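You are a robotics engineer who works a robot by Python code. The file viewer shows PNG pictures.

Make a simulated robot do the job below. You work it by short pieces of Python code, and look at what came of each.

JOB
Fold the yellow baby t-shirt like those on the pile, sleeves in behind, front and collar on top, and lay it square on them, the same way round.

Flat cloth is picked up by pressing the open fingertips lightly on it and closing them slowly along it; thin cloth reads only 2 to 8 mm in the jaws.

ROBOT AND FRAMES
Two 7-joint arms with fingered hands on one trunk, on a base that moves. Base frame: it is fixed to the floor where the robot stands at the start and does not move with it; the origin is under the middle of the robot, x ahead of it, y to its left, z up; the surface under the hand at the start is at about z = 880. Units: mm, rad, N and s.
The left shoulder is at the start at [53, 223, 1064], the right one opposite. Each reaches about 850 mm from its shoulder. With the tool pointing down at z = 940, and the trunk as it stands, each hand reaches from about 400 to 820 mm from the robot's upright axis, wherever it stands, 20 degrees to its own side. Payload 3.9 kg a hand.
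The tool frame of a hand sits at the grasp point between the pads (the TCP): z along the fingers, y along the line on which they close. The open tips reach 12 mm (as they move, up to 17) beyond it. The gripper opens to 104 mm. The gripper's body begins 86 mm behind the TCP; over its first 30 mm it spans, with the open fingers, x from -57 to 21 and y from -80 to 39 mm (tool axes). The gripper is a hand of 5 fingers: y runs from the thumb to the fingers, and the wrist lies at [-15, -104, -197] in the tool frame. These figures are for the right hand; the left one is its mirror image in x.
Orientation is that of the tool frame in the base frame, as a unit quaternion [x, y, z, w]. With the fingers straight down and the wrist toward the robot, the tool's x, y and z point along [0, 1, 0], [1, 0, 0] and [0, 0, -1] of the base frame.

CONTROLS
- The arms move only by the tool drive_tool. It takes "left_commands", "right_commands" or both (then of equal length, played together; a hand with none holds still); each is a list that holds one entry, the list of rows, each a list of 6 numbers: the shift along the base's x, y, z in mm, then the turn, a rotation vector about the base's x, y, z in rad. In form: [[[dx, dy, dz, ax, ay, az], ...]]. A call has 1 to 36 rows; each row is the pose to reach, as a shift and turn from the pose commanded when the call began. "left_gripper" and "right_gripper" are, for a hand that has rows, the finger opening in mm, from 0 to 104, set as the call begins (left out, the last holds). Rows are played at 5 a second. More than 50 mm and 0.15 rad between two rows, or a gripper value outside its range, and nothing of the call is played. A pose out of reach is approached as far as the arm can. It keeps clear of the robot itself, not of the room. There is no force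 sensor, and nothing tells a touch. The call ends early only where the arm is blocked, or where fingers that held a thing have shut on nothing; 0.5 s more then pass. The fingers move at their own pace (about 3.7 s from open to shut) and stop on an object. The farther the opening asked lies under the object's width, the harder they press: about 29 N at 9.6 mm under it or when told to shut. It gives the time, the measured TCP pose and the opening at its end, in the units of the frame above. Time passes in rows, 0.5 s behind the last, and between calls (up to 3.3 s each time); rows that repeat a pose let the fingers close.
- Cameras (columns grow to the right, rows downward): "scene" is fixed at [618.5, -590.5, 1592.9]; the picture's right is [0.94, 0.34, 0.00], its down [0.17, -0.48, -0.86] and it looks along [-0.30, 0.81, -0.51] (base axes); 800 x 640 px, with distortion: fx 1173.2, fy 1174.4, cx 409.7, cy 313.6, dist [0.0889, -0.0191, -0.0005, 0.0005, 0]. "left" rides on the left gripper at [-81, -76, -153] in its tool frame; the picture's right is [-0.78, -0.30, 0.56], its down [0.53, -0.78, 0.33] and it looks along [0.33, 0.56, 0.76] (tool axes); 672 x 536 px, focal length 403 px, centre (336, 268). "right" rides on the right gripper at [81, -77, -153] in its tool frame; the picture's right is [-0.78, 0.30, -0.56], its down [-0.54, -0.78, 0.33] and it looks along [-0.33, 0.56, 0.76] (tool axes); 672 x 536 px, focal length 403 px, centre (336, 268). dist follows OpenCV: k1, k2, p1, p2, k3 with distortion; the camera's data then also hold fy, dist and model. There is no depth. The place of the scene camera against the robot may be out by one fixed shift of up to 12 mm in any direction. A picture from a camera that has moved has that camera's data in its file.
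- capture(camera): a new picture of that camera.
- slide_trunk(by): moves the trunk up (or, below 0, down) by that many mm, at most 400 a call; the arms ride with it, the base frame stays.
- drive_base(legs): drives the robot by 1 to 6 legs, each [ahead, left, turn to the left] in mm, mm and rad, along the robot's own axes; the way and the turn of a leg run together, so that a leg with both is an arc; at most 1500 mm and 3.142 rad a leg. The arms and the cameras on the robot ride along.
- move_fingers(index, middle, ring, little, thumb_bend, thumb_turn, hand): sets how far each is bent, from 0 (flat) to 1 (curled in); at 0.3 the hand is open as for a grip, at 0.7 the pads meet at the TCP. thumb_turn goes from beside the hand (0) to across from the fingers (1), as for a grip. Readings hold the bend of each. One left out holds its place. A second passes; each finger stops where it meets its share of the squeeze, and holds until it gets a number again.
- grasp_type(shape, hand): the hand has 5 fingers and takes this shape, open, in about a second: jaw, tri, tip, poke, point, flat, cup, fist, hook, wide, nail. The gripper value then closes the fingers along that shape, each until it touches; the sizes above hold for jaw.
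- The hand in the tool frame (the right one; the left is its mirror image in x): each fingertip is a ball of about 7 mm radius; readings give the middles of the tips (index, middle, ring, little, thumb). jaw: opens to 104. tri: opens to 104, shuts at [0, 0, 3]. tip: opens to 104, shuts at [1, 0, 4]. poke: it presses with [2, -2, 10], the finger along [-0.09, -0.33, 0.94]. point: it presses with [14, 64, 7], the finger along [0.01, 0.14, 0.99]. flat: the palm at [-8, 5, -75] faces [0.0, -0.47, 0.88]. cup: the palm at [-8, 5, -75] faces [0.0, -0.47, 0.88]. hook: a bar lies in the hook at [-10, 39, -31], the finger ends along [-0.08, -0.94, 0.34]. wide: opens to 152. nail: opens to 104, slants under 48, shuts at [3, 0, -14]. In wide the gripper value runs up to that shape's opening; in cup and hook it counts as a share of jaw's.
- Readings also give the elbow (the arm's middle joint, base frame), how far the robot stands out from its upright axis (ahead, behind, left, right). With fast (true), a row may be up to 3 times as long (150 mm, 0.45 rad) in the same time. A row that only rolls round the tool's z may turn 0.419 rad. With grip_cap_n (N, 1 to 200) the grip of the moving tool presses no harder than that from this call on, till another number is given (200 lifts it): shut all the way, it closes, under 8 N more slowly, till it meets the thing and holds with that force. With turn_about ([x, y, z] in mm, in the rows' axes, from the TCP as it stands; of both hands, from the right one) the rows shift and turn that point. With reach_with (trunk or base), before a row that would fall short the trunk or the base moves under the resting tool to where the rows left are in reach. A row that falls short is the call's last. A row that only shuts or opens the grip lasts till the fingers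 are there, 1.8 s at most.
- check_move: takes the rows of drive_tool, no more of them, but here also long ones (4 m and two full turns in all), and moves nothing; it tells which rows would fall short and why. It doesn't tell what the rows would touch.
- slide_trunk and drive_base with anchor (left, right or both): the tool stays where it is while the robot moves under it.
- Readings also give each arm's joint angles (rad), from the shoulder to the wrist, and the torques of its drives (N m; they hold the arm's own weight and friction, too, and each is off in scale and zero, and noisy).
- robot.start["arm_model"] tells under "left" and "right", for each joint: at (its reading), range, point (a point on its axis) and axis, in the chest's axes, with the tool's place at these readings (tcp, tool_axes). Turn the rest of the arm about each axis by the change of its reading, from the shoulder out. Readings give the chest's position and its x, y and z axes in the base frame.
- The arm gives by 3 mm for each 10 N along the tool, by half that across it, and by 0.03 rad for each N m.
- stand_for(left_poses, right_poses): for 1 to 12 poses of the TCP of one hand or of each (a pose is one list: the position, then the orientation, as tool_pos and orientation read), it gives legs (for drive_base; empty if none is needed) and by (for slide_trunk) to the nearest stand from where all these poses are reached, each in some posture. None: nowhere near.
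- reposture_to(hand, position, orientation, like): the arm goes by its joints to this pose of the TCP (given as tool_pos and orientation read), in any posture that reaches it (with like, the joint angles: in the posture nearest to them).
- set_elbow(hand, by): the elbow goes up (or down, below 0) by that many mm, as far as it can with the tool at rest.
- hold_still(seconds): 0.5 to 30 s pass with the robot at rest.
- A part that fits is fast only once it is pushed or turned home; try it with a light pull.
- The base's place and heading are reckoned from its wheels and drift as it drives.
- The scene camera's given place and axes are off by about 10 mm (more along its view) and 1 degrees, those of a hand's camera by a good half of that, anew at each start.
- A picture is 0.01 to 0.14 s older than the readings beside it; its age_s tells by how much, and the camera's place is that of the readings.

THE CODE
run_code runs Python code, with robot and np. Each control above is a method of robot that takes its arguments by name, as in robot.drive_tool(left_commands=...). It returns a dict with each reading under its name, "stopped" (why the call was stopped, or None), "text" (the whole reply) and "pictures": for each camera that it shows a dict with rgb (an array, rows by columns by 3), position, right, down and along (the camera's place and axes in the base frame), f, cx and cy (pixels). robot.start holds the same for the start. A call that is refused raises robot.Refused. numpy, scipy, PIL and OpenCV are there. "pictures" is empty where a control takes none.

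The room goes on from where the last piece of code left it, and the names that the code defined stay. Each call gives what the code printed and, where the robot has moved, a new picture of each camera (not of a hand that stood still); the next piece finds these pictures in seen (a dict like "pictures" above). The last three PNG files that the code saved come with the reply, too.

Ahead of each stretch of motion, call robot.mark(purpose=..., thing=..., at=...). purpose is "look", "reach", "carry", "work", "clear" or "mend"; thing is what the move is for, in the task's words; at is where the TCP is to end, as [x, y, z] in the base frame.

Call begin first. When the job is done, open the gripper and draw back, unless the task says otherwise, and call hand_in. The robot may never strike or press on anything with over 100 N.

Request:
begin()

```text
The code runs in /workdir/runs/start0.
time_s: 0.0
left_tool_pos: [261.5, 349.9, 1178.2]
left_orientation: [0.707, 0.707, 0.0, 0.0]
left_finger_gap: 103.7
left_shape: jaw
left_bend: [0.3, 0.3, 0.3, 0.3, 0.3, 0.97]
left_fingertips: [[-5.7, 58.0, 3.3], [11.4, 59.2, 3.9], [28.0, 59.2, -0.5], [43.0, 58.1, -19.6], [0.4, -58.2, 2.1]]
left_joint angles: [0.857, 2.023, 0.311, 2.077, 2.145, -1.651, 0.586]
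left_joint torques: [1.05, 7.18, 3.21, -3.87, -0.47, 0.76, -0.08]
left_elbow: [-29.0, 515.0, 1190.0]
right_tool_pos: [432.8, 51.7, 1170.2]
right_orientation: [0.707, 0.707, -0.001, 0.0]
right_finger_gap: 103.7
right_shape: jaw
right_bend: [0.3, 0.3, 0.3, 0.3, 0.3, 0.97]
right_fingertips: [[6.1, 58.3, 2.5], [-10.5, 58.6, 3.9], [-28.1, 58.8, -0.2], [-43.2, 57.7, -19.2], [0.1, -59.0, 2.2]]
right_joint angles: [2.368, 0.145, -1.339, 1.529, -1.578, 1.801, -1.758]
right_joint torques: [12.55, 2.34, 5.44, -3.26, -0.74, -0.11, 0.03]
right_elbow: [311.0, -251.0, 1265.0]
trunk travel left (down, up): [-187.0, 204.0]
robot x, y, heading: [1.3, -1.9, 0.001]
stands out: [510.0, 420.0, 600.0, 310.0]
chest position: [13.4, 1.9, 1072.6]
chest axes: [[0.9888, -0.0003, -0.1492], [0.0, 1.0, -0.0018], [0.1492, 0.0017, 0.9888]]
at 0 s; pictures: scene, right, left
```

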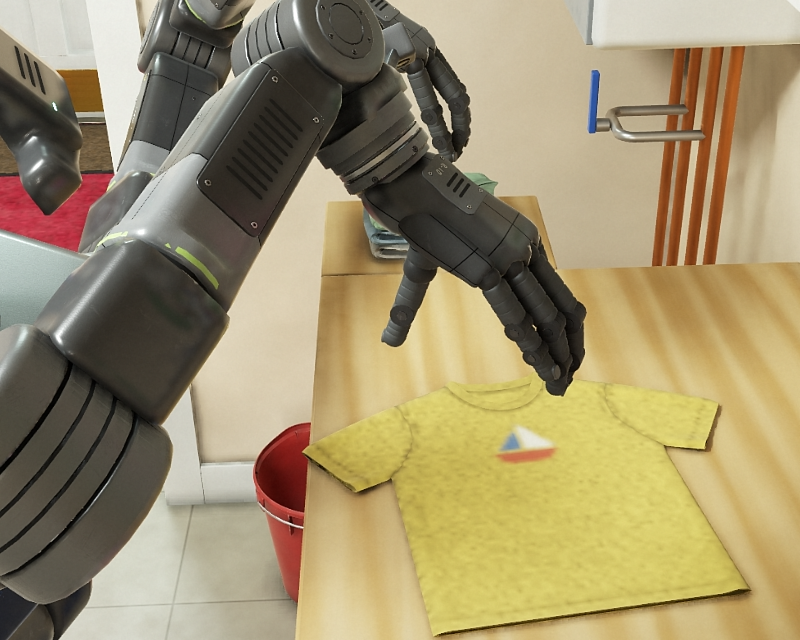

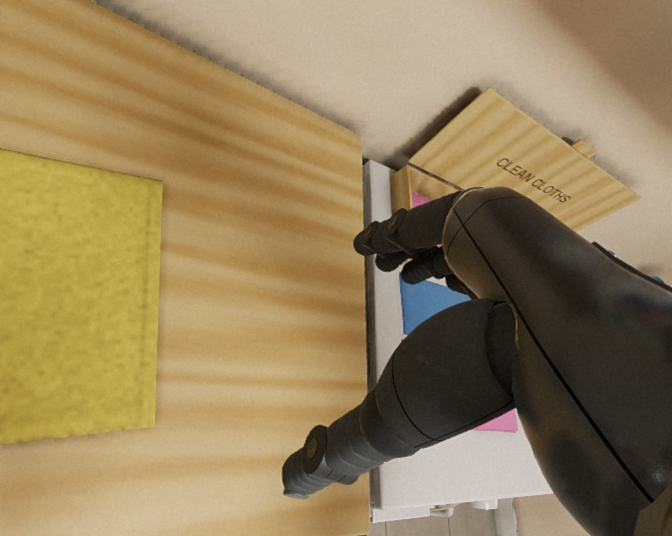

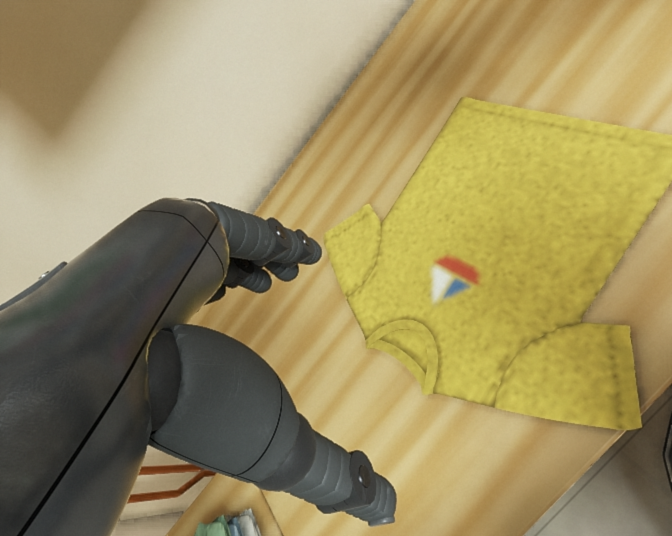

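```python
import numpy as np, cv2, json
from PIL import Image
s=robot.start
for k,v in s.items():
    if k not in('pictures','text'): print(k, v)
for c,p in s['pictures'].items():
    print(c,{k:(v if k!='rgb' else v.shape) for k,v in p.items()})
    Image.fromarray(p['rgb']).save(f'start_{c}.png')
print([m for m in dir(robot) if not m.startswith('_')])
```

```text
stopped None
time_s 0.0
left_tool_pos [261.5, 349.9, 1178.2]
left_orientation [0.707, 0.707, 0.0, 0.0]
left_finger_gap 103.7
left_shape jaw
left_bend [0.3, 0.3, 0.3, 0.3, 0.3, 0.97]
left_fingertips [[-5.7, 58.0, 3.3], [11.4, 59.2, 3.9], [28.0, 59.2, -0.5], [43.0, 58.1, -19.6], [0.4, -58.2, 2.1]]
left_joint angles [0.857, 2.023, 0.311, 2.077, 2.145, -1.651, 0.586]
left_joint torques [1.05, 7.18, 3.21, -3.87, -0.47, 0.76, -0.08]
left_elbow [-29.0, 515.0, 1190.0]
right_tool_pos [432.8, 51.7, 1170.2]
right_orientation [0.707, 0.707, -0.001, 0.0]
right_finger_gap 103.7
right_shape jaw
right_bend [0.3, 0.3, 0.3, 0.3, 0.3, 0.97]
right_fingertips [[6.1, 58.3, 2.5], [-10.5, 58.6, 3.9], [-28.1, 58.8, -0.2], [-43.2, 57.7, -19.2], [0.1, -59.0, 2.2]]
right_joint angles [2.368, 0.145, -1.339, 1.529, -1.578, 1.801, -1.758]
right_joint torques [12.55, 2.34, 5.44, -3.26, -0.74, -0.11, 0.03]
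right_elbow [311.0, -251.0, 1265.0]
trunk travel left (down, up) [-187.0, 204.0]
robot x, y, heading [1.3, -1.9, 0.001]
stands out [510.0, 420.0, 600.0, 310.0]
chest position [13.4, 1.9, 1072.6]
chest axes [[0.9888, -0.0003, -0.1492], [0.0, 1.0, -0.0018], [0.1492, 0.0017, 0.9888]]
arm_model {'left': {'at': [0.85713, 2.02353, 0.3098, 2.07677, 2.14484, -1.65091, 0.58661], 'range': [[-1.15192, 2.96706], [-0.40143, 2.56563], [-2.56563, 2.56563], [0.03491, 2.51327], [-2.86234, 2.86234], [-2.00713, 2.00713], [-3.00197, 3.00197]], 'point': [[40.2, 151.7, -2.1], [40.2, 221.2, -2.0], [7.6, 309.5, 26.3], [-59.9, 512.9, 110.3], [-10.9, 473.7, 186.7], [96.9, 359.9, 319.7], [136.2, 360.1, 281.3]], 'axis': [[0.0003, -1.0, -0.0017], [0.6545, -0.0012, 0.7561], [0.331, -0.8987, -0.2879], [0.847, 0.4174, -0.3293], [-0.5243, 0.5534, -0.6471], [-0.3861, -0.8319, -0.3986], [-0.7146, -0.0036, 0.6996]], 'slides': [False, False, False, False, False, False, False], 'tcp': [229.7, 345.8, 140.3], 'tool_axes': [[-0.0014, 1.0, 0.0037], [0.9887, 0.0008, 0.1497], [0.1497, 0.0038, -0.9887]]}, 'right': {'at': [2.36841, 0.14451, -1.33954, 1.52908, -1.57708, 1.80188, -1.75772], 'range': [[-1.15192, 2.96706], [-0.40143, 2.56563], [-2.56563, 2.56563], [0.03491, 2.51327], [-2.86234, 2.86234], [-2.00713, 2.00713], [-3.00197, 3.00197]], 'point': [[40.3, -155.4, -2.7], [40.3, -224.9, -2.8], [108.2, -239.2, 66.8], [265.4, -253.2, 234.4], [275.6, -164.4, 276.5], [267.9, 32.1, 336.5], [307.1, 32.3, 297.9]], 'axis': [[0.0003, -1.0, -0.0017], [0.7158, 0.0014, -0.6983], [0.6911, -0.1451, 0.7081], [-0.7197, -0.2282, 0.6557], [-0.0375, 0.9559, 0.2914], [-0.6887, 0.1865, -0.7006], [0.7134, 0.002, -0.7008]], 'slides': [False, False, False, False, False, False, False], 'tcp': [400.4, 47.6, 156.9], 'tool_axes': [[-0.0009,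 1.0, 0.0019], [0.989, 0.0007, 0.148], [0.148, 0.002, -0.989]]}}
scene {'position': array([ 618.5, -590.5, 1592.9]), 'right': array([0.9391, 0.3435, 0.    ]), 'down': array([ 0.1745, -0.477 , -0.8614]), 'along': array([-0.2959,  0.809 , -0.5079]), 'f': 1173.2, 'cx': 409.7, 'cy': 313.6, 'fy': 1174.4, 'dist': array([ 0.0889, -0.0191, -0.0005,  0.0005,  0.    ]), 'model': 'radial', 'age_s': 0.075, 'rgb': (640, 800, 3)}
right {'position': array([ 357.6,  133. , 1322.1]), 'right': array([ 0.2983, -0.7747,  0.5576]), 'down': array([-0.7769, -0.5364, -0.3296]), 'along': array([ 0.5545, -0.3349, -0.7618]), 'f': 402.6, 'cx': 336.0, 'cy': 268.0, 'age_s': 0.043, 'rgb': (536, 672, 3)}
left {'position': array([ 184.4,  269.1, 1330.8]), 'right': array([-0.2951, -0.7766, -0.5566]), 'down': array([-0.7779,  0.5336, -0.332 ]), 'along': array([ 0.5548,  0.3351, -0.7615]), 'f': 402.6, 'cx': 336.0, 'cy': 268.0, 'age_s': 0.045, 'rgb': (536, 672, 3)}
['Refused', 'start']
at 0 s; pictures: start_scene.png, start_right.png, start_left.png
```

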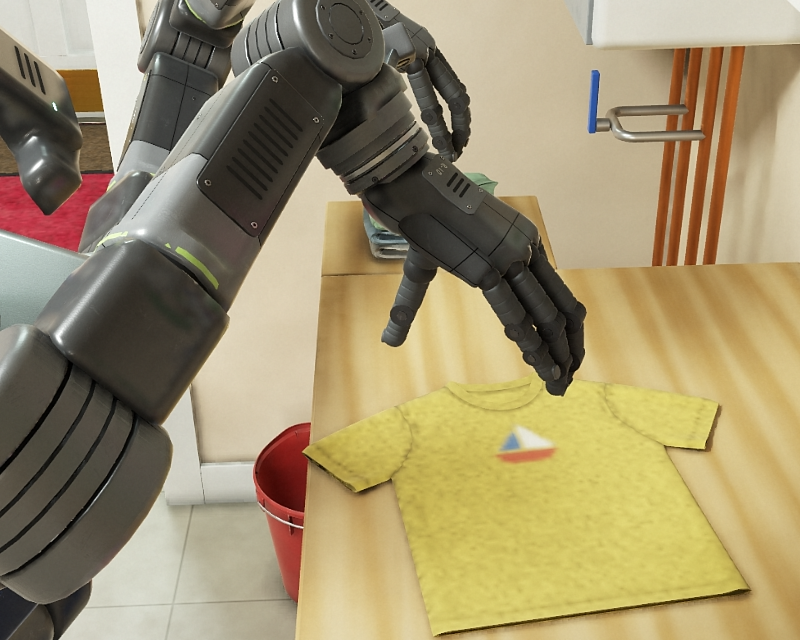

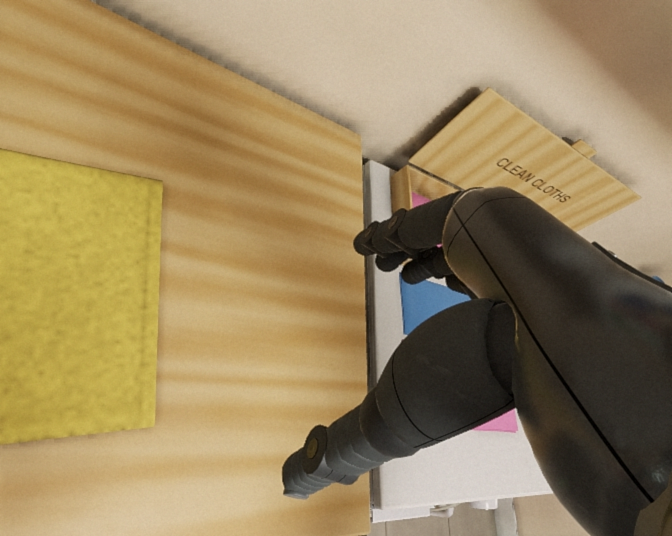

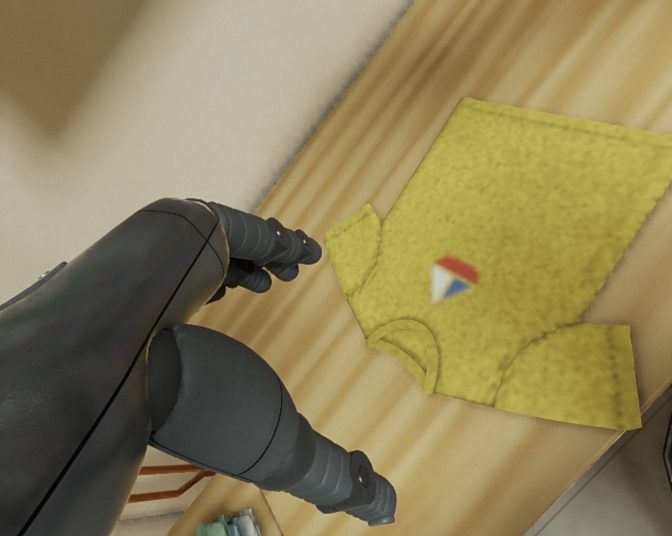

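```python
def proj(p,P):
    P=np.asarray(P,float); d=P-p['position']
    x=d@p['right']; y=d@p['down']; z=d@p['along']
    z=np.where(z>1,z,np.nan)
    a=x/z;b=y/z
    if 'dist' in p and p['dist'] is not None:
        k1,k2,p1,p2,k3=p['dist']; r2=a*a+b*b
        k=1+k1*r2+k2*r2**2+k3*r2**3
        a,b=a*k+2*p1*a*b+p2*(r2+2*a*a), b*k+p1*(r2+2*b*b)+2*p2*a*b
        a=np.where(r2<0.8,a,np.nan)
    return np.stack([p['f']*a+p['cx'],p.get('fy',p['f'])*b+p['cy']],-1)
def ray(p,u,v):
    if 'dist' in p and p['dist'] is not None:
        K=np.array([[p['f'],0,p['cx']],[0,p.get('fy',p['f']),p['cy']],[0,0,1]])
        a,b=cv2.undistortPoints(np.array([[[u,v]]],float),K,np.array(p['dist'],float))[0,0]
    else: a,b=(u-p['cx'])/p['f'],(v-p['cy'])/p['f']
    d=a*p['right']+b*p['down']+p['along']; return d/np.linalg.norm(d)
def hit(p,u,v,z=880):
    d=ray(p,u,v); t=(z-p['position'][2])/d[2]; return p['position']+t*d
def tri(obs):
    A=np.zeros((3,3));b=np.zeros(3)
    for p,u,v in obs:
        d=ray(p,u,v);M=np.eye(3)-np.outer(d,d);A+=M;b+=M@p['position']
    X=np.linalg.solve(A,b)
    return X,[np.round(proj(p,X)-[u,v],1) for p,u,v in obs]
def ortho(p,z=880,xr=(150,900),yr=(-400,800),s=1.0,grid=50):
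    # picture: up = +x, left = +y
    xs=np.arange(xr[1],xr[0],-1/s);ys=np.arange(yr[1],yr[0],-1/s)
    X,Y=np.meshgrid(xs,ys,indexing='ij')
    uv=proj(p,np.stack([X,Y,np.full_like(X,z)],-1))
    uv=np.nan_to_num(uv,nan=-10).astype(np.float32)
    im=cv2.remap(p['rgb'],uv[...,0],uv[...,1],cv2.INTER_CUBIC)
    im=np.ascontiguousarray(im)
    if grid:
        ov=im.copy()
        for x in range(int(np.ceil(xr[0]/grid)*grid),int(xr[1]),grid):
            r=int((xr[1]-x)*s);cv2.line(ov,(0,r),(im.shape[1],r),(0,0,255),1)
        for y in range(int(np.ceil(yr[0]/grid)*grid),int(yr[1]),grid):
            c=int((yr[1]-y)*s);cv2.line(ov,(c,0),(c,im.shape[0]),(0,0,255),1)
        im=cv2.addWeighted(ov,0.3,im,0.7,0)
        for x in range(int(np.ceil(xr[0]/grid)*grid),int(xr[1]),grid):
            r=int((xr[1]-x)*s);cv2.putText(im,str(x),(2,r-2),0,0.4,(255,0,0),1)
        for y in range(int(np.ceil(yr[0]/grid)*grid),int(yr[1]),grid):
            c=int((yr[1]-y)*s);cv2.putText(im,str(y),(c+2,12),0,0.4,(255,0,0),1)
    return im
def save(im,n): Image.fromarray(im).save(n+'.png')
S0=robot.start['pictures']
for c in S0: save(ortho(S0[c],xr=(100,950),yr=(-450,950)),'o_'+c)
```

```text
at 0 s; pictures: o_scene.png, o_right.png, o_left.png
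```

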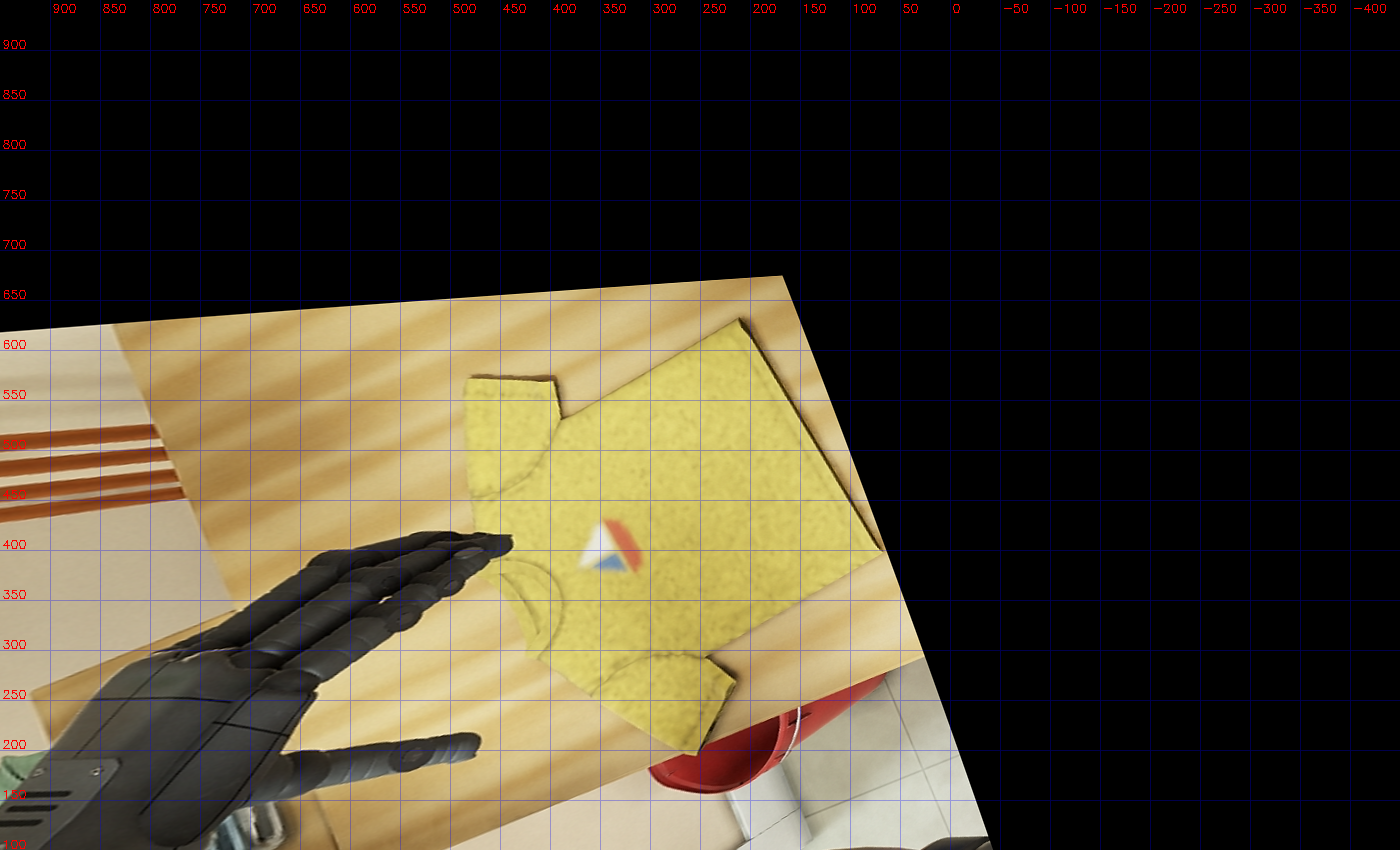

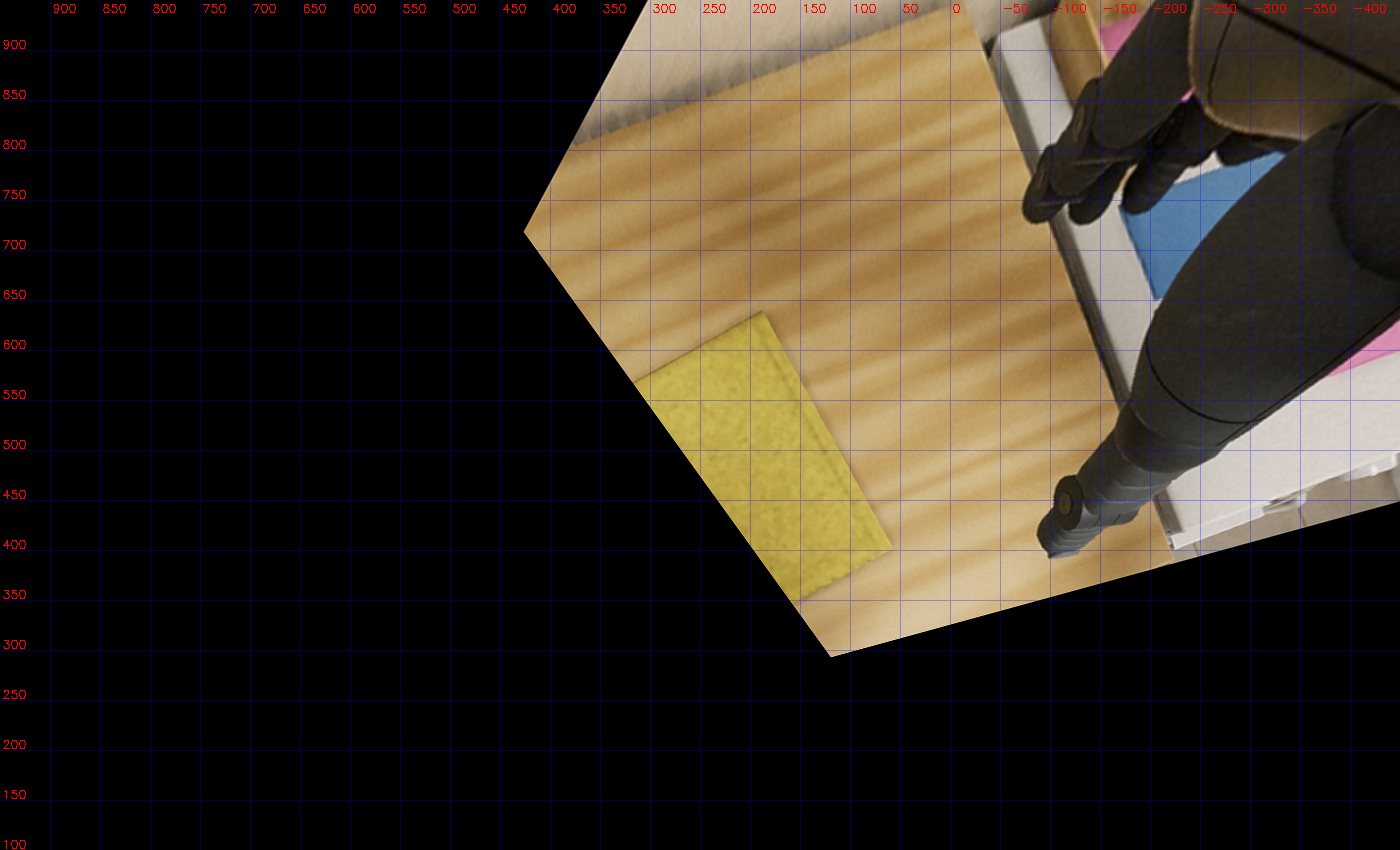

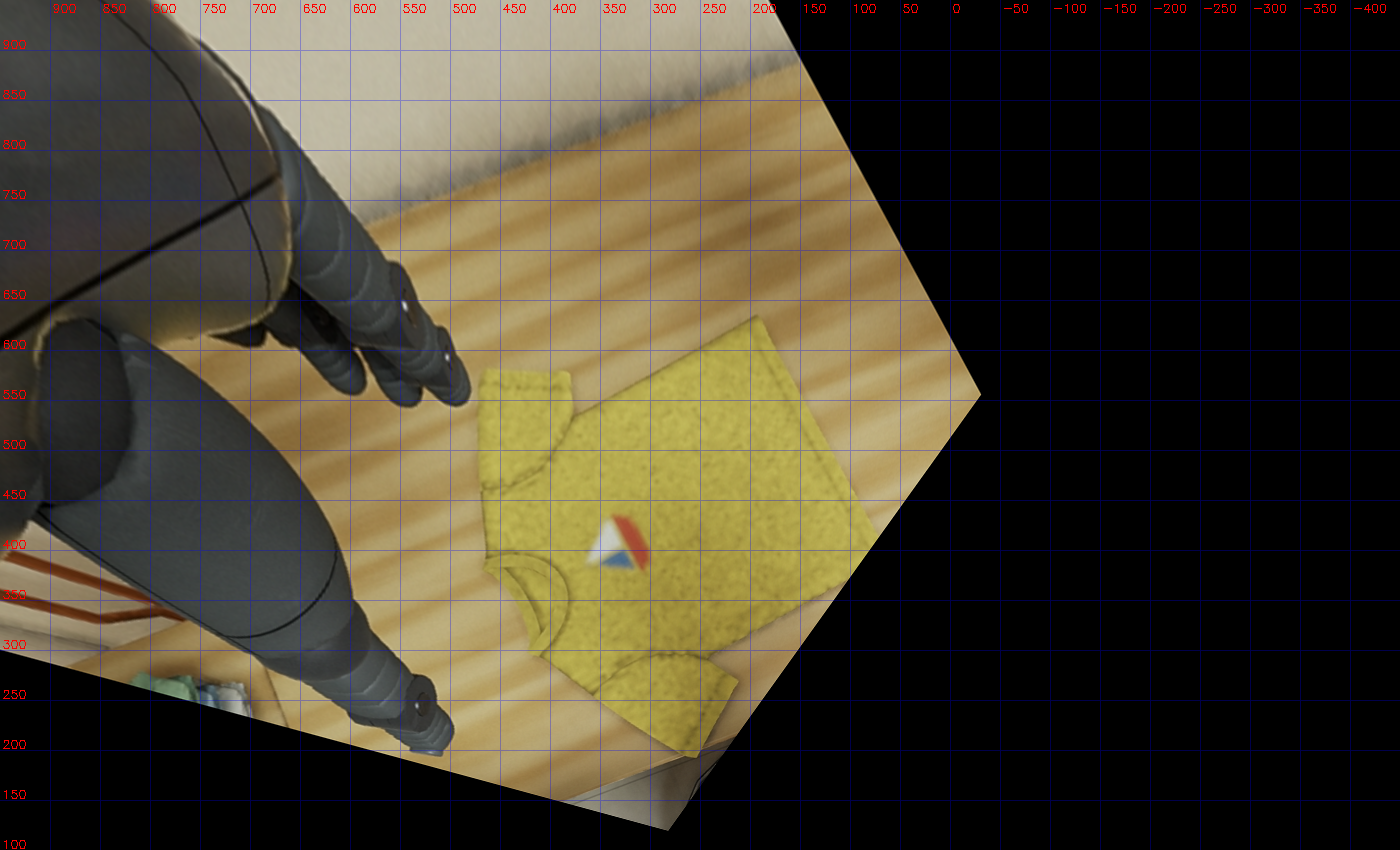

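```python
def zoom(p,box,k=4):
    im=p['rgb'] if isinstance(p,dict) else p
    x0,y0,x1,y1=box
    return cv2.resize(im[y0:y1,x0:x1],None,fx=k,fy=k,interpolation=cv2.INTER_CUBIC)
def avg(cam,n=6):
    ps=[robot.capture(camera=cam)['pictures'][cam] for i in range(n)]
    p=dict(ps[-1]); p['rgb']=np.mean([q['rgb'].astype(float) for q in ps],0).astype(np.uint8); return p
A0={c:avg(c) for c in('scene','left','right')}
save(zoom(A0['scene'],(290,350,770,640),3),'z1')
save(zoom(A0['left'],(300,80,672,450),3),'z2')
save(zoom(A0['scene'],(310,150,570,300),5),'z3')
```

```text
at 0 s; pictures: z1.png, z2.png, z3.png
```

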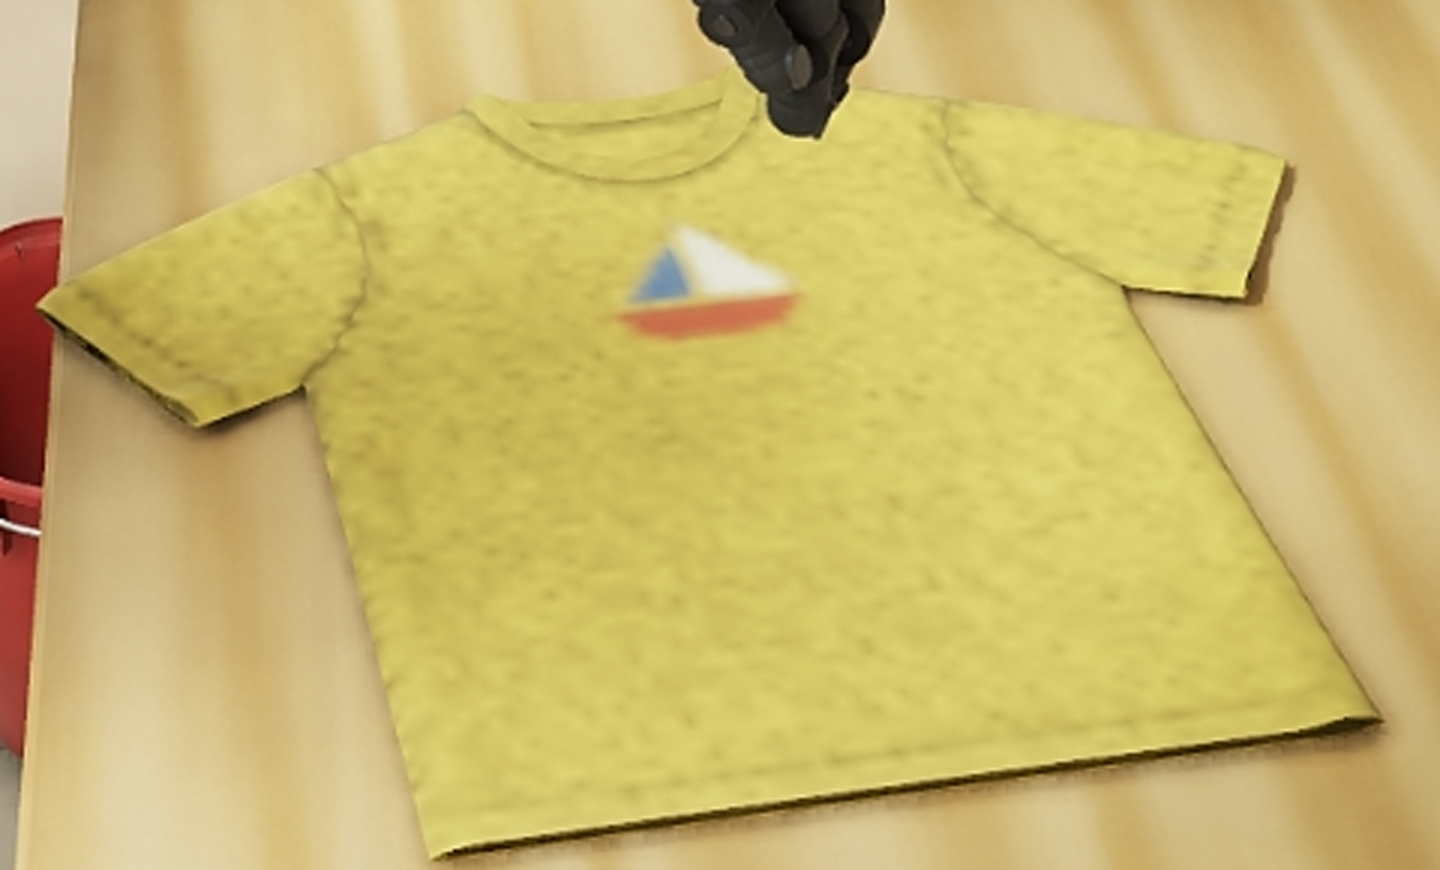

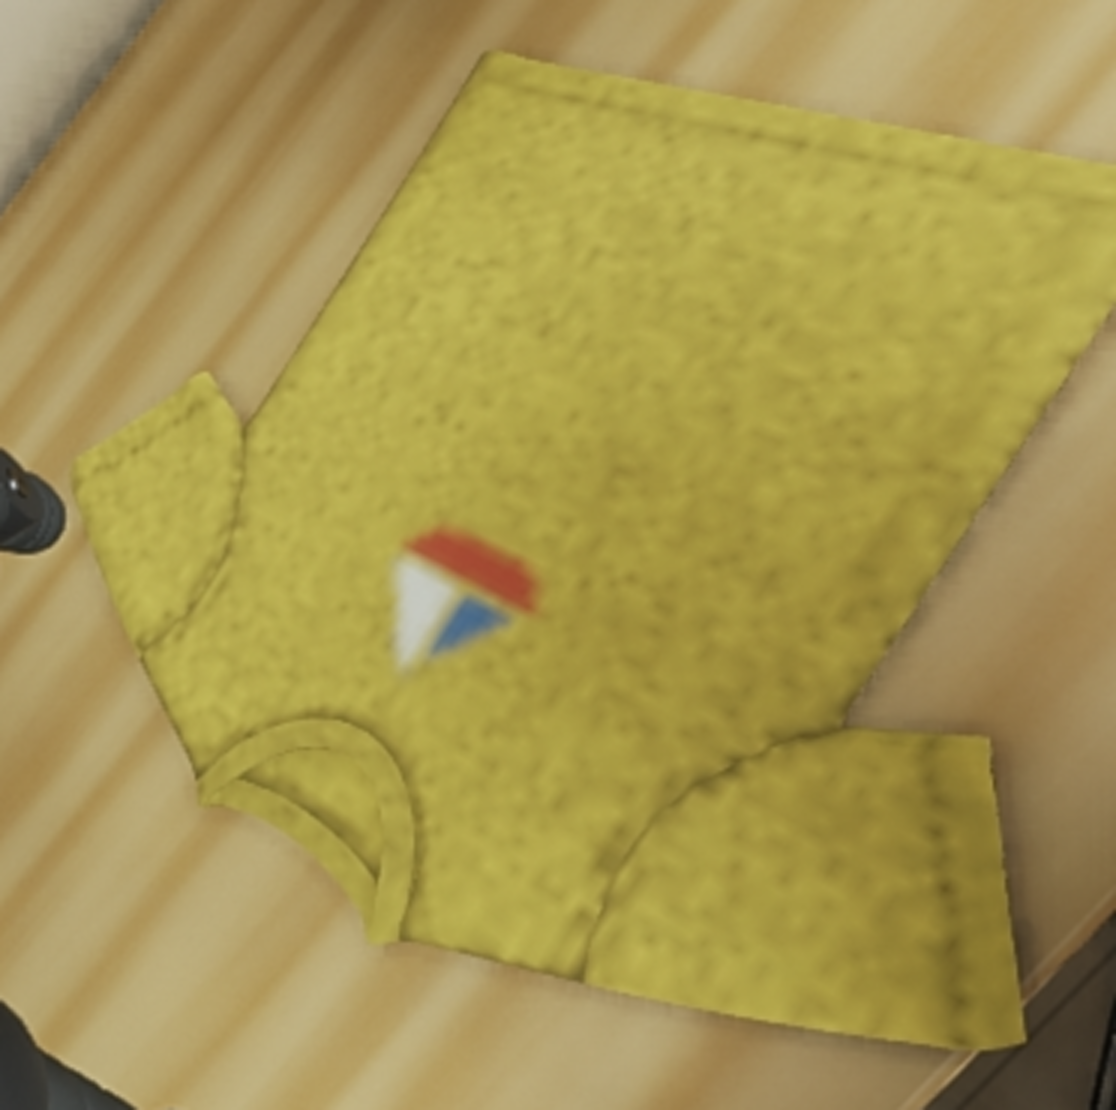

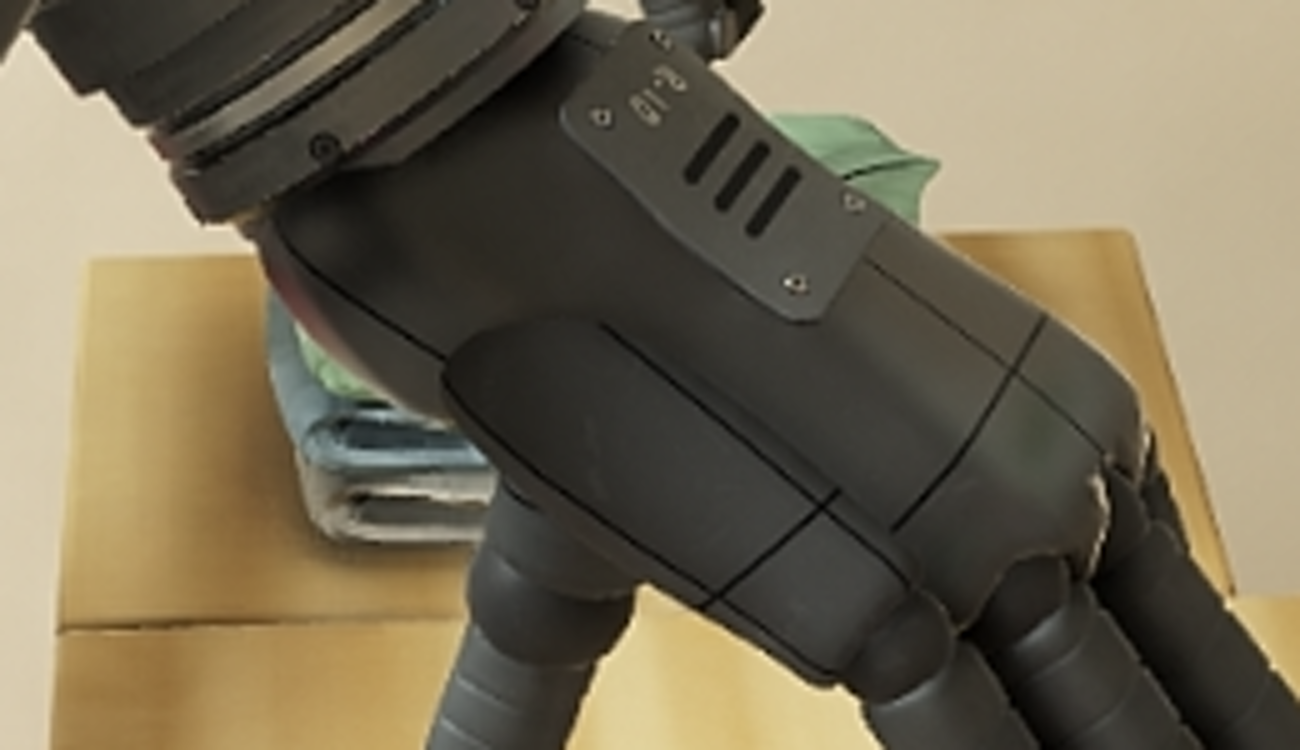

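```python
np.set_printoptions(precision=1,suppress=True,linewidth=160)
sc,lf,rt=A0['scene'],A0['left'],A0['right']
def z1(u,v): return (290+(u+.5)/3-.5,350+(v+.5)/3-.5)
def z2(u,v): return (300+(u+.5)/3-.5,80+(v+.5)/3-.5)
pts={'near_sl_top':((38,305),(1025,1043)),'near_sl_low':((198,428),(990,738)),'near_pit':((304,386),(843,727)),'near_sh':((316,168),(583,980)),'near_col':((480,94),(375,945)),
'far_sh':((945,98),(140,652)),'far_sl_top':((1287,160),(73,468)),'far_sl_low':((1247,297),(207,372)),'far_pit':((1127,287),(245,430)),'far_hem':((1383,720),(489,51)),'boat_top':((678,226),(403,672))}
for k,(a,b) in pts.items():
    X,e=tri([(sc,*z1(*a)),(lf,*z2(*b))]); print(k,X,e,hit(sc,*z1(*a),884),hit(lf,*z2(*b),884))
print('near hem',hit(sc,*z1(432,858),884),hit(rt,155,427,884)); print('far hem rt',hit(rt,162,181,884))
print('table front',hit(sc,295,639),hit(sc,321,276),hit(sc,328,202),'ext',hit(sc,536,196),hit(sc,557,269),hit(sc,799,263))
print('table back',hit(lf,258,213),hit(lf,412,2),hit(rt,95,1),hit(rt,360,134),hit(rt,370,530))
for z in(0,250,300): print('bucket',z,hit(sc,255,475,z),hit(sc,305,423,z),hit(sc,300,530,z),hit(sc,297,600,z))
print('skirting',hit(sc,167,505,0),hit(sc,205,504,0),hit(sc,256,503,0))
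print('pipe/boiler',tri([(sc,660,265),(lf,140,470)]))
```

```text
near_sl_top [193.6 255.1 879.2] [array([-1.4,  0.1]), array([-1.9, -1.2])] [197.8 250.  884. ] [192.3 254.6 884. ]
near_sl_low [269.5 212.1 881.2] [array([-0.8,  0.1]), array([-1. , -0.5])] [271.6 209.4 884. ] [268.3 212.1 884. ]
near_pit [292.5 244.1 880. ] [array([-1.5,  0.3]), array([-1.6, -0.8])] [295.5 240.4 884. ] [290.3 243.6 884. ]
near_sh [255.1 356.9 882.2] [array([-0.3,  0.1]), array([-0.4, -0.2])] [256.3 354.8 884. ] [254.5 356.4 884. ]
near_col [295.3 419.3 883.5] [array([ 0., -0.]), array([-0.1,  0. ])] [295.5 418.6 884. ] [295.2 419.1 884. ]
far_sh [454.8 463.8 890.7] [array([-0.,  0.]), array([-0.1,  0. ])] [453.3 473.9 884. ] [458.8 466.7 884. ]
far_sl_top [571.8 464.8 889.5] [array([-1.7,  1.6]), array([-1.5, -0.6])] [572.7 476.8 884. ] [573.9 465.3 884. ]
far_sl_low [569.8 379.7 890.6] [array([-1.8,  1.6]), array([-1.5, -0.7])] [570.6 392.1 884. ] [572.8 379.9 884. ]
far_pit [531.5 377.2 886. ] [array([-2.3,  1.9]), array([-1.9, -0.9])] [532.9 383.8 884. ] [529.8 375.8 884. ]
far_hem [629.7 195.4 889.9] [array([-4.5,  3.2]), array([-3.1, -1.3])] [632.8 207.2 884. ] [629.9 192.5 884. ]
boat_top [384.3 362.6 885.3] [array([-0.7,  0.4]), array([-0.7, -0.3])] [384.4 365.3 884. ] [384.1 362.3 884. ]
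near hem [399.6  64.2 884. ] [401.1  56.9 884. ]
far hem rt [636.7 187.5 884. ]
table front [294.   26.2 880. ] [ 65.7 594.3 880. ] [-13.5 798.6 880. ] ext [259.4 919.6 880. ] [341.3 714.7 880. ] [626.3 835.  880. ]
table back [716.7 574.9 880. ] [890.  154.8 880. ] [806.8 377.3 880. ] [951.2 -11.7 880. ] [ 392.9 -223.6  880. ]
bucket 0 [-387.9 1186.9    0. ] [-365.8 1397.8    0. ] [-221.8 1058.1    0. ] [-144.4  877.2    0. ]
bucket 250 [-229.9  907.9  250. ] [-211.3 1085.7  250. ] [-89.9 799.3 250. ] [-24.7 646.8 250. ]
bucket 300 [-198.3  852.2  300. ] [-180.4 1023.3  300. ] [-63.5 747.6 300. ] [ -0.7 600.8 300. ]
skirting [-515.1 1035.6   -0. ] [-442.4 1064.9    0. ] [-343.8 1103.7    0. ]
pipe/boiler (array([ 436.4, 1084.8,  748.6]), [array([  9.2, -18. ]), array([15.6,  1.3])])
at 0 s; pictures: none, as the robot has not moved
```

```python
from scipy.spatial.transform import Rotation as Rot
TH=np.radians(21.7)
EV=np.array([np.cos(TH),np.sin(TH),0]);EU=np.array([-np.sin(TH),np.cos(TH),0]);EZ=np.array([0,0,1.])
def W(v,u,z=0): return v*EV+u*EU+z*EZ
def T(P): P=np.asarray(P,float); return np.stack([P@EV,P@EU,P[...,2]],-1)
LOG=[]
def show(r):
    global last
    last=r; LOG.append(r)
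    print('t',r.get('time_s'),'stopped',r['stopped'])
    for h in('left','right'):
        if h+'_tool_pos' in r: print(h,'vuz',T(r[h+'_tool_pos']),'gap',r.get(h+'_finger_gap'),'q',r[h+'_orientation'],'elbow',T(r[h+'_elbow']),'j',r.get(h+'_joint angles'))
robot.mark(purpose='reach',thing='yellow baby t-shirt',at=[570,170,900])
r=robot.drive_base(legs=[[-58,142,float(TH)]])
show(r); print(r['text'])
```

```text
t 2.2 stopped None
left vuz [ 234.1  496.3 1178.5] gap 103.7 q [0.564, 0.826, 0.0, 0.0] elbow [ -56.5  663.9 1190. ] j [0.855, 2.025, 0.311, 2.075, 2.145, -1.649, 0.586]
right vuz [ 402.3  196.9 1170.1] gap 103.7 q [0.564, 0.826, -0.001, 0.0] elbow [ 278.2 -104.2 1265. ] j [2.368, 0.145, -1.339, 1.531, -1.576, 1.803, -1.758]
time_s: 2.2
left_tool_pos: [34.0, 547.7, 1178.5]
left_orientation: [0.564, 0.826, 0.0, 0.0]
left_finger_gap: 103.7
left_shape: jaw
left_bend: [0.3, 0.3, 0.3, 0.3, 0.3, 0.97]
left_fingertips: [[-5.7, 58.0, 3.3], [11.4, 59.2, 3.9], [28.0, 59.2, -0.5], [43.0, 58.1, -19.6], [0.4, -58.2, 2.1]]
left_joint angles: [0.855, 2.025, 0.311, 2.075, 2.145, -1.649, 0.586]
left_joint torques: [0.99, 7.68, 3.57, -3.78, -0.46, 0.69, -0.1]
left_elbow: [-298.0, 596.0, 1190.0]
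right_tool_pos: [301.0, 331.7, 1170.1]
right_orientation: [0.564, 0.826, -0.001, 0.0]
right_finger_gap: 103.7
right_shape: jaw
right_bend: [0.3, 0.3, 0.3, 0.3, 0.3, 0.97]
right_fingertips: [[6.1, 58.3, 2.5], [-10.5, 58.6, 3.9], [-28.1, 58.8, -0.2], [-43.2, 57.7, -19.2], [0.1, -59.0, 2.2]]
right_joint angles: [2.368, 0.145, -1.339, 1.531, -1.576, 1.803, -1.758]
right_joint torques: [12.21, 2.46, 5.33, -3.35, -0.73, -0.15, 0.02]
right_elbow: [297.0, 6.0, 1265.0]
trunk travel left (down, up): [-187.0, 204.0]
robot x, y, heading: [-83.7, 126.9, 0.372]
stands out: [510.0, 420.0, 600.0, 310.0]
chest position: [-71.5, 133.5, 1072.6]
chest axes: [[0.9216, 0.3583, -0.1493], [-0.3626, 0.932, -0.0015], [0.1386, 0.0555, 0.9888]]
at 2 s; pictures: scene, right, left
```

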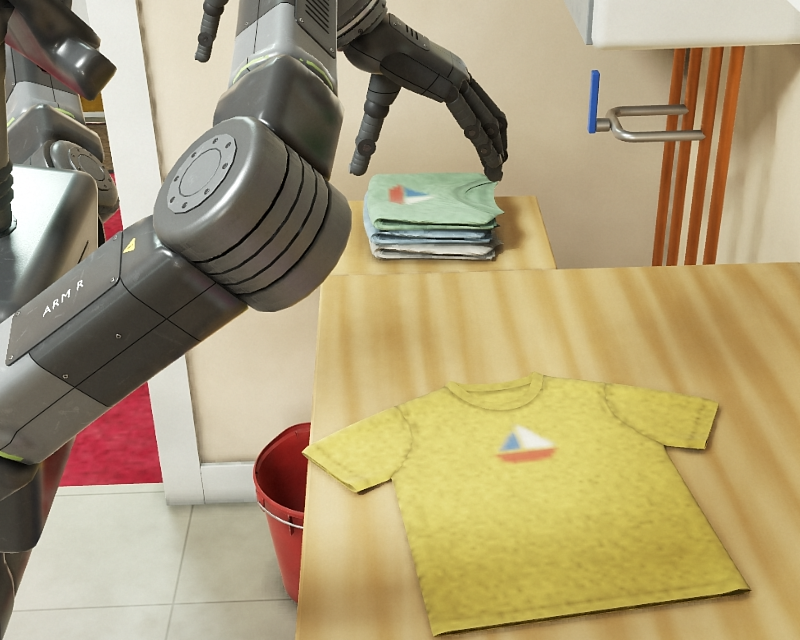

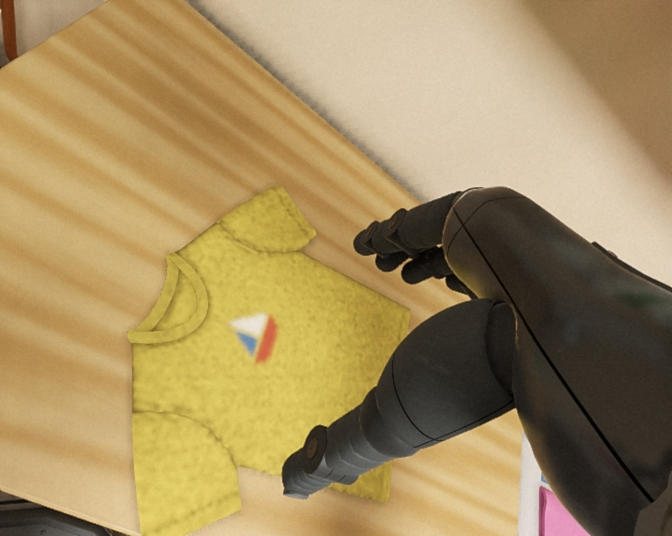

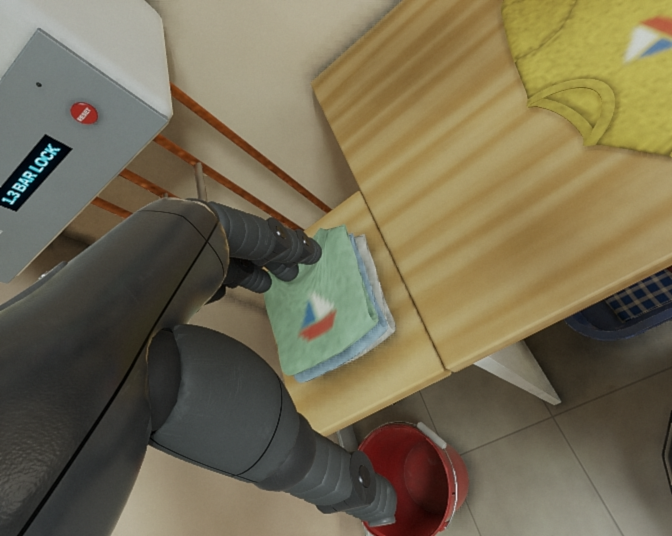

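```python
A1={c:avg(c) for c in('scene','left','right')}
save(zoom(A1['scene'],(340,150,540,280),7),'z1')
save(zoom(A1['left'],(240,200,440,400),6),'z2')
save(zoom(A1['right'],(110,170,430,536),3),'z3')
```

```text
at 2 s; pictures: z1.png, z2.png, z3.png
```

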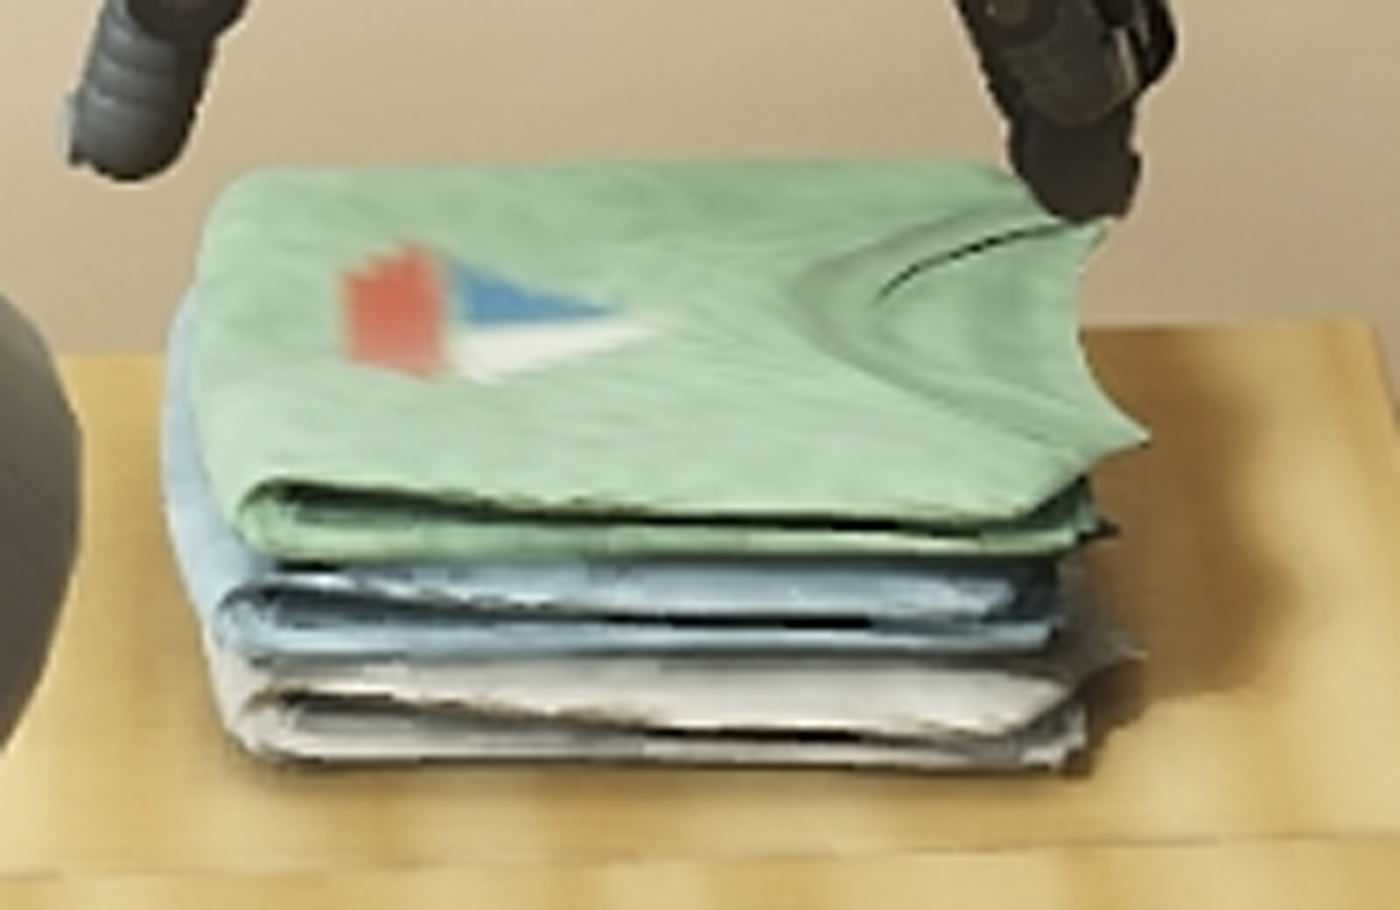

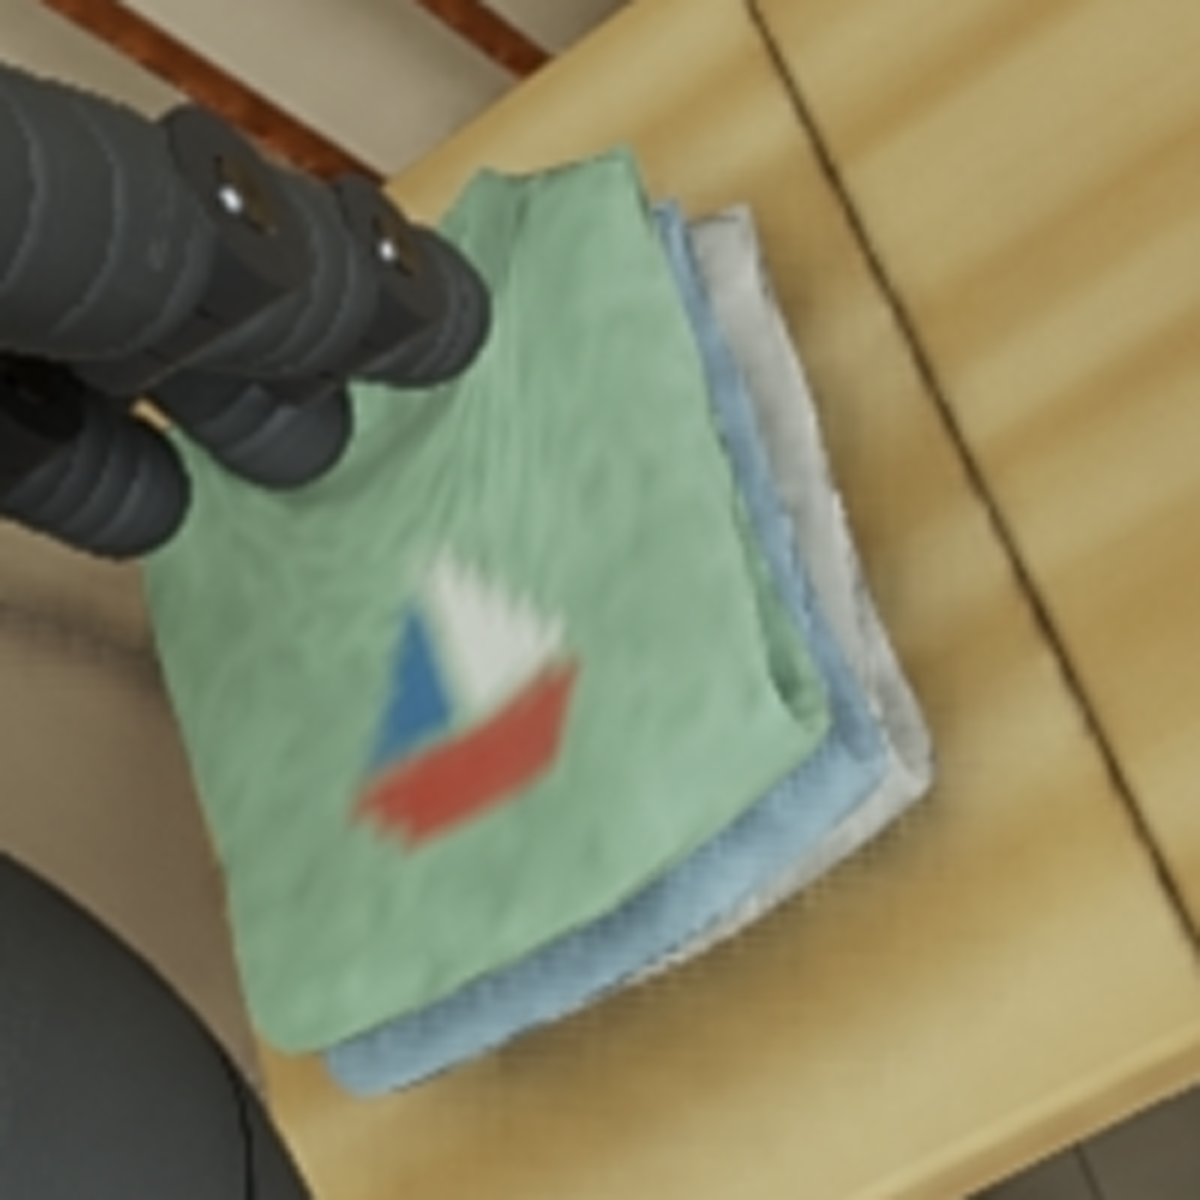

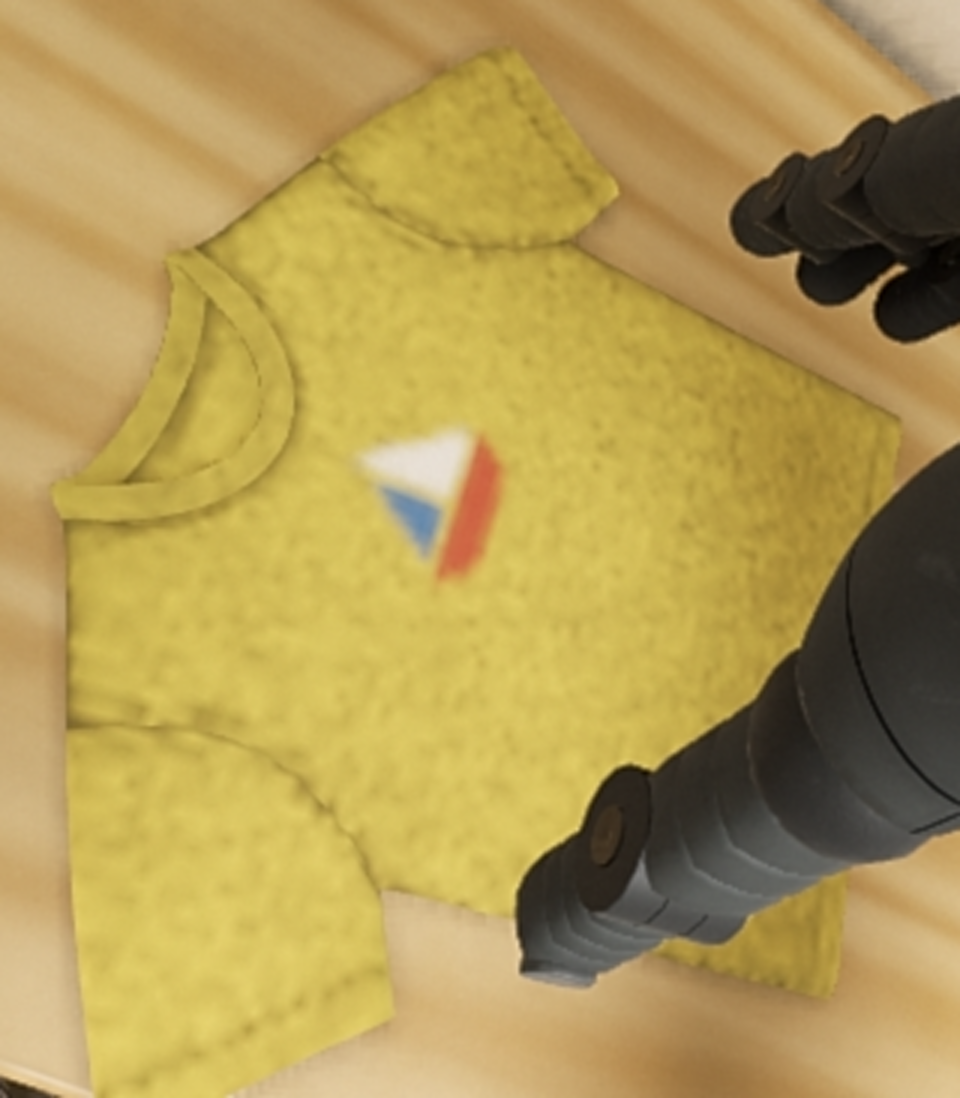

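```python
def zg(p,box,k=4,step=10):
    im=np.ascontiguousarray(zoom(p,box,k)); x0,y0,x1,y1=box
    for x in range((x0//step+1)*step,x1,step):
        c=int((x-x0+.5)*k); cv2.line(im,(c,0),(c,8),(0,0,255),1)
        if x%(2*step)==0: cv2.putText(im,str(x),(c-12,20),0,0.4,(0,0,255),1)
    for y in range((y0//step+1)*step,y1,step):
        c=int((y-y0+.5)*k); cv2.line(im,(0,c),(8,c),(0,0,255),1)
        if y%(2*step)==0: cv2.putText(im,str(y),(10,c+4),0,0.4,(0,0,255),1)
    return im
save(zoom(A1['left'],(290,0,672,400),3),'z1')
save(zoom(A1['scene'],(300,180,760,480),3),'z2')
save(zoom(A0['right'],(100,110,400,450),3),'z3')
```

```text
at 2 s; pictures: z1.png, z2.png, z3.png
```

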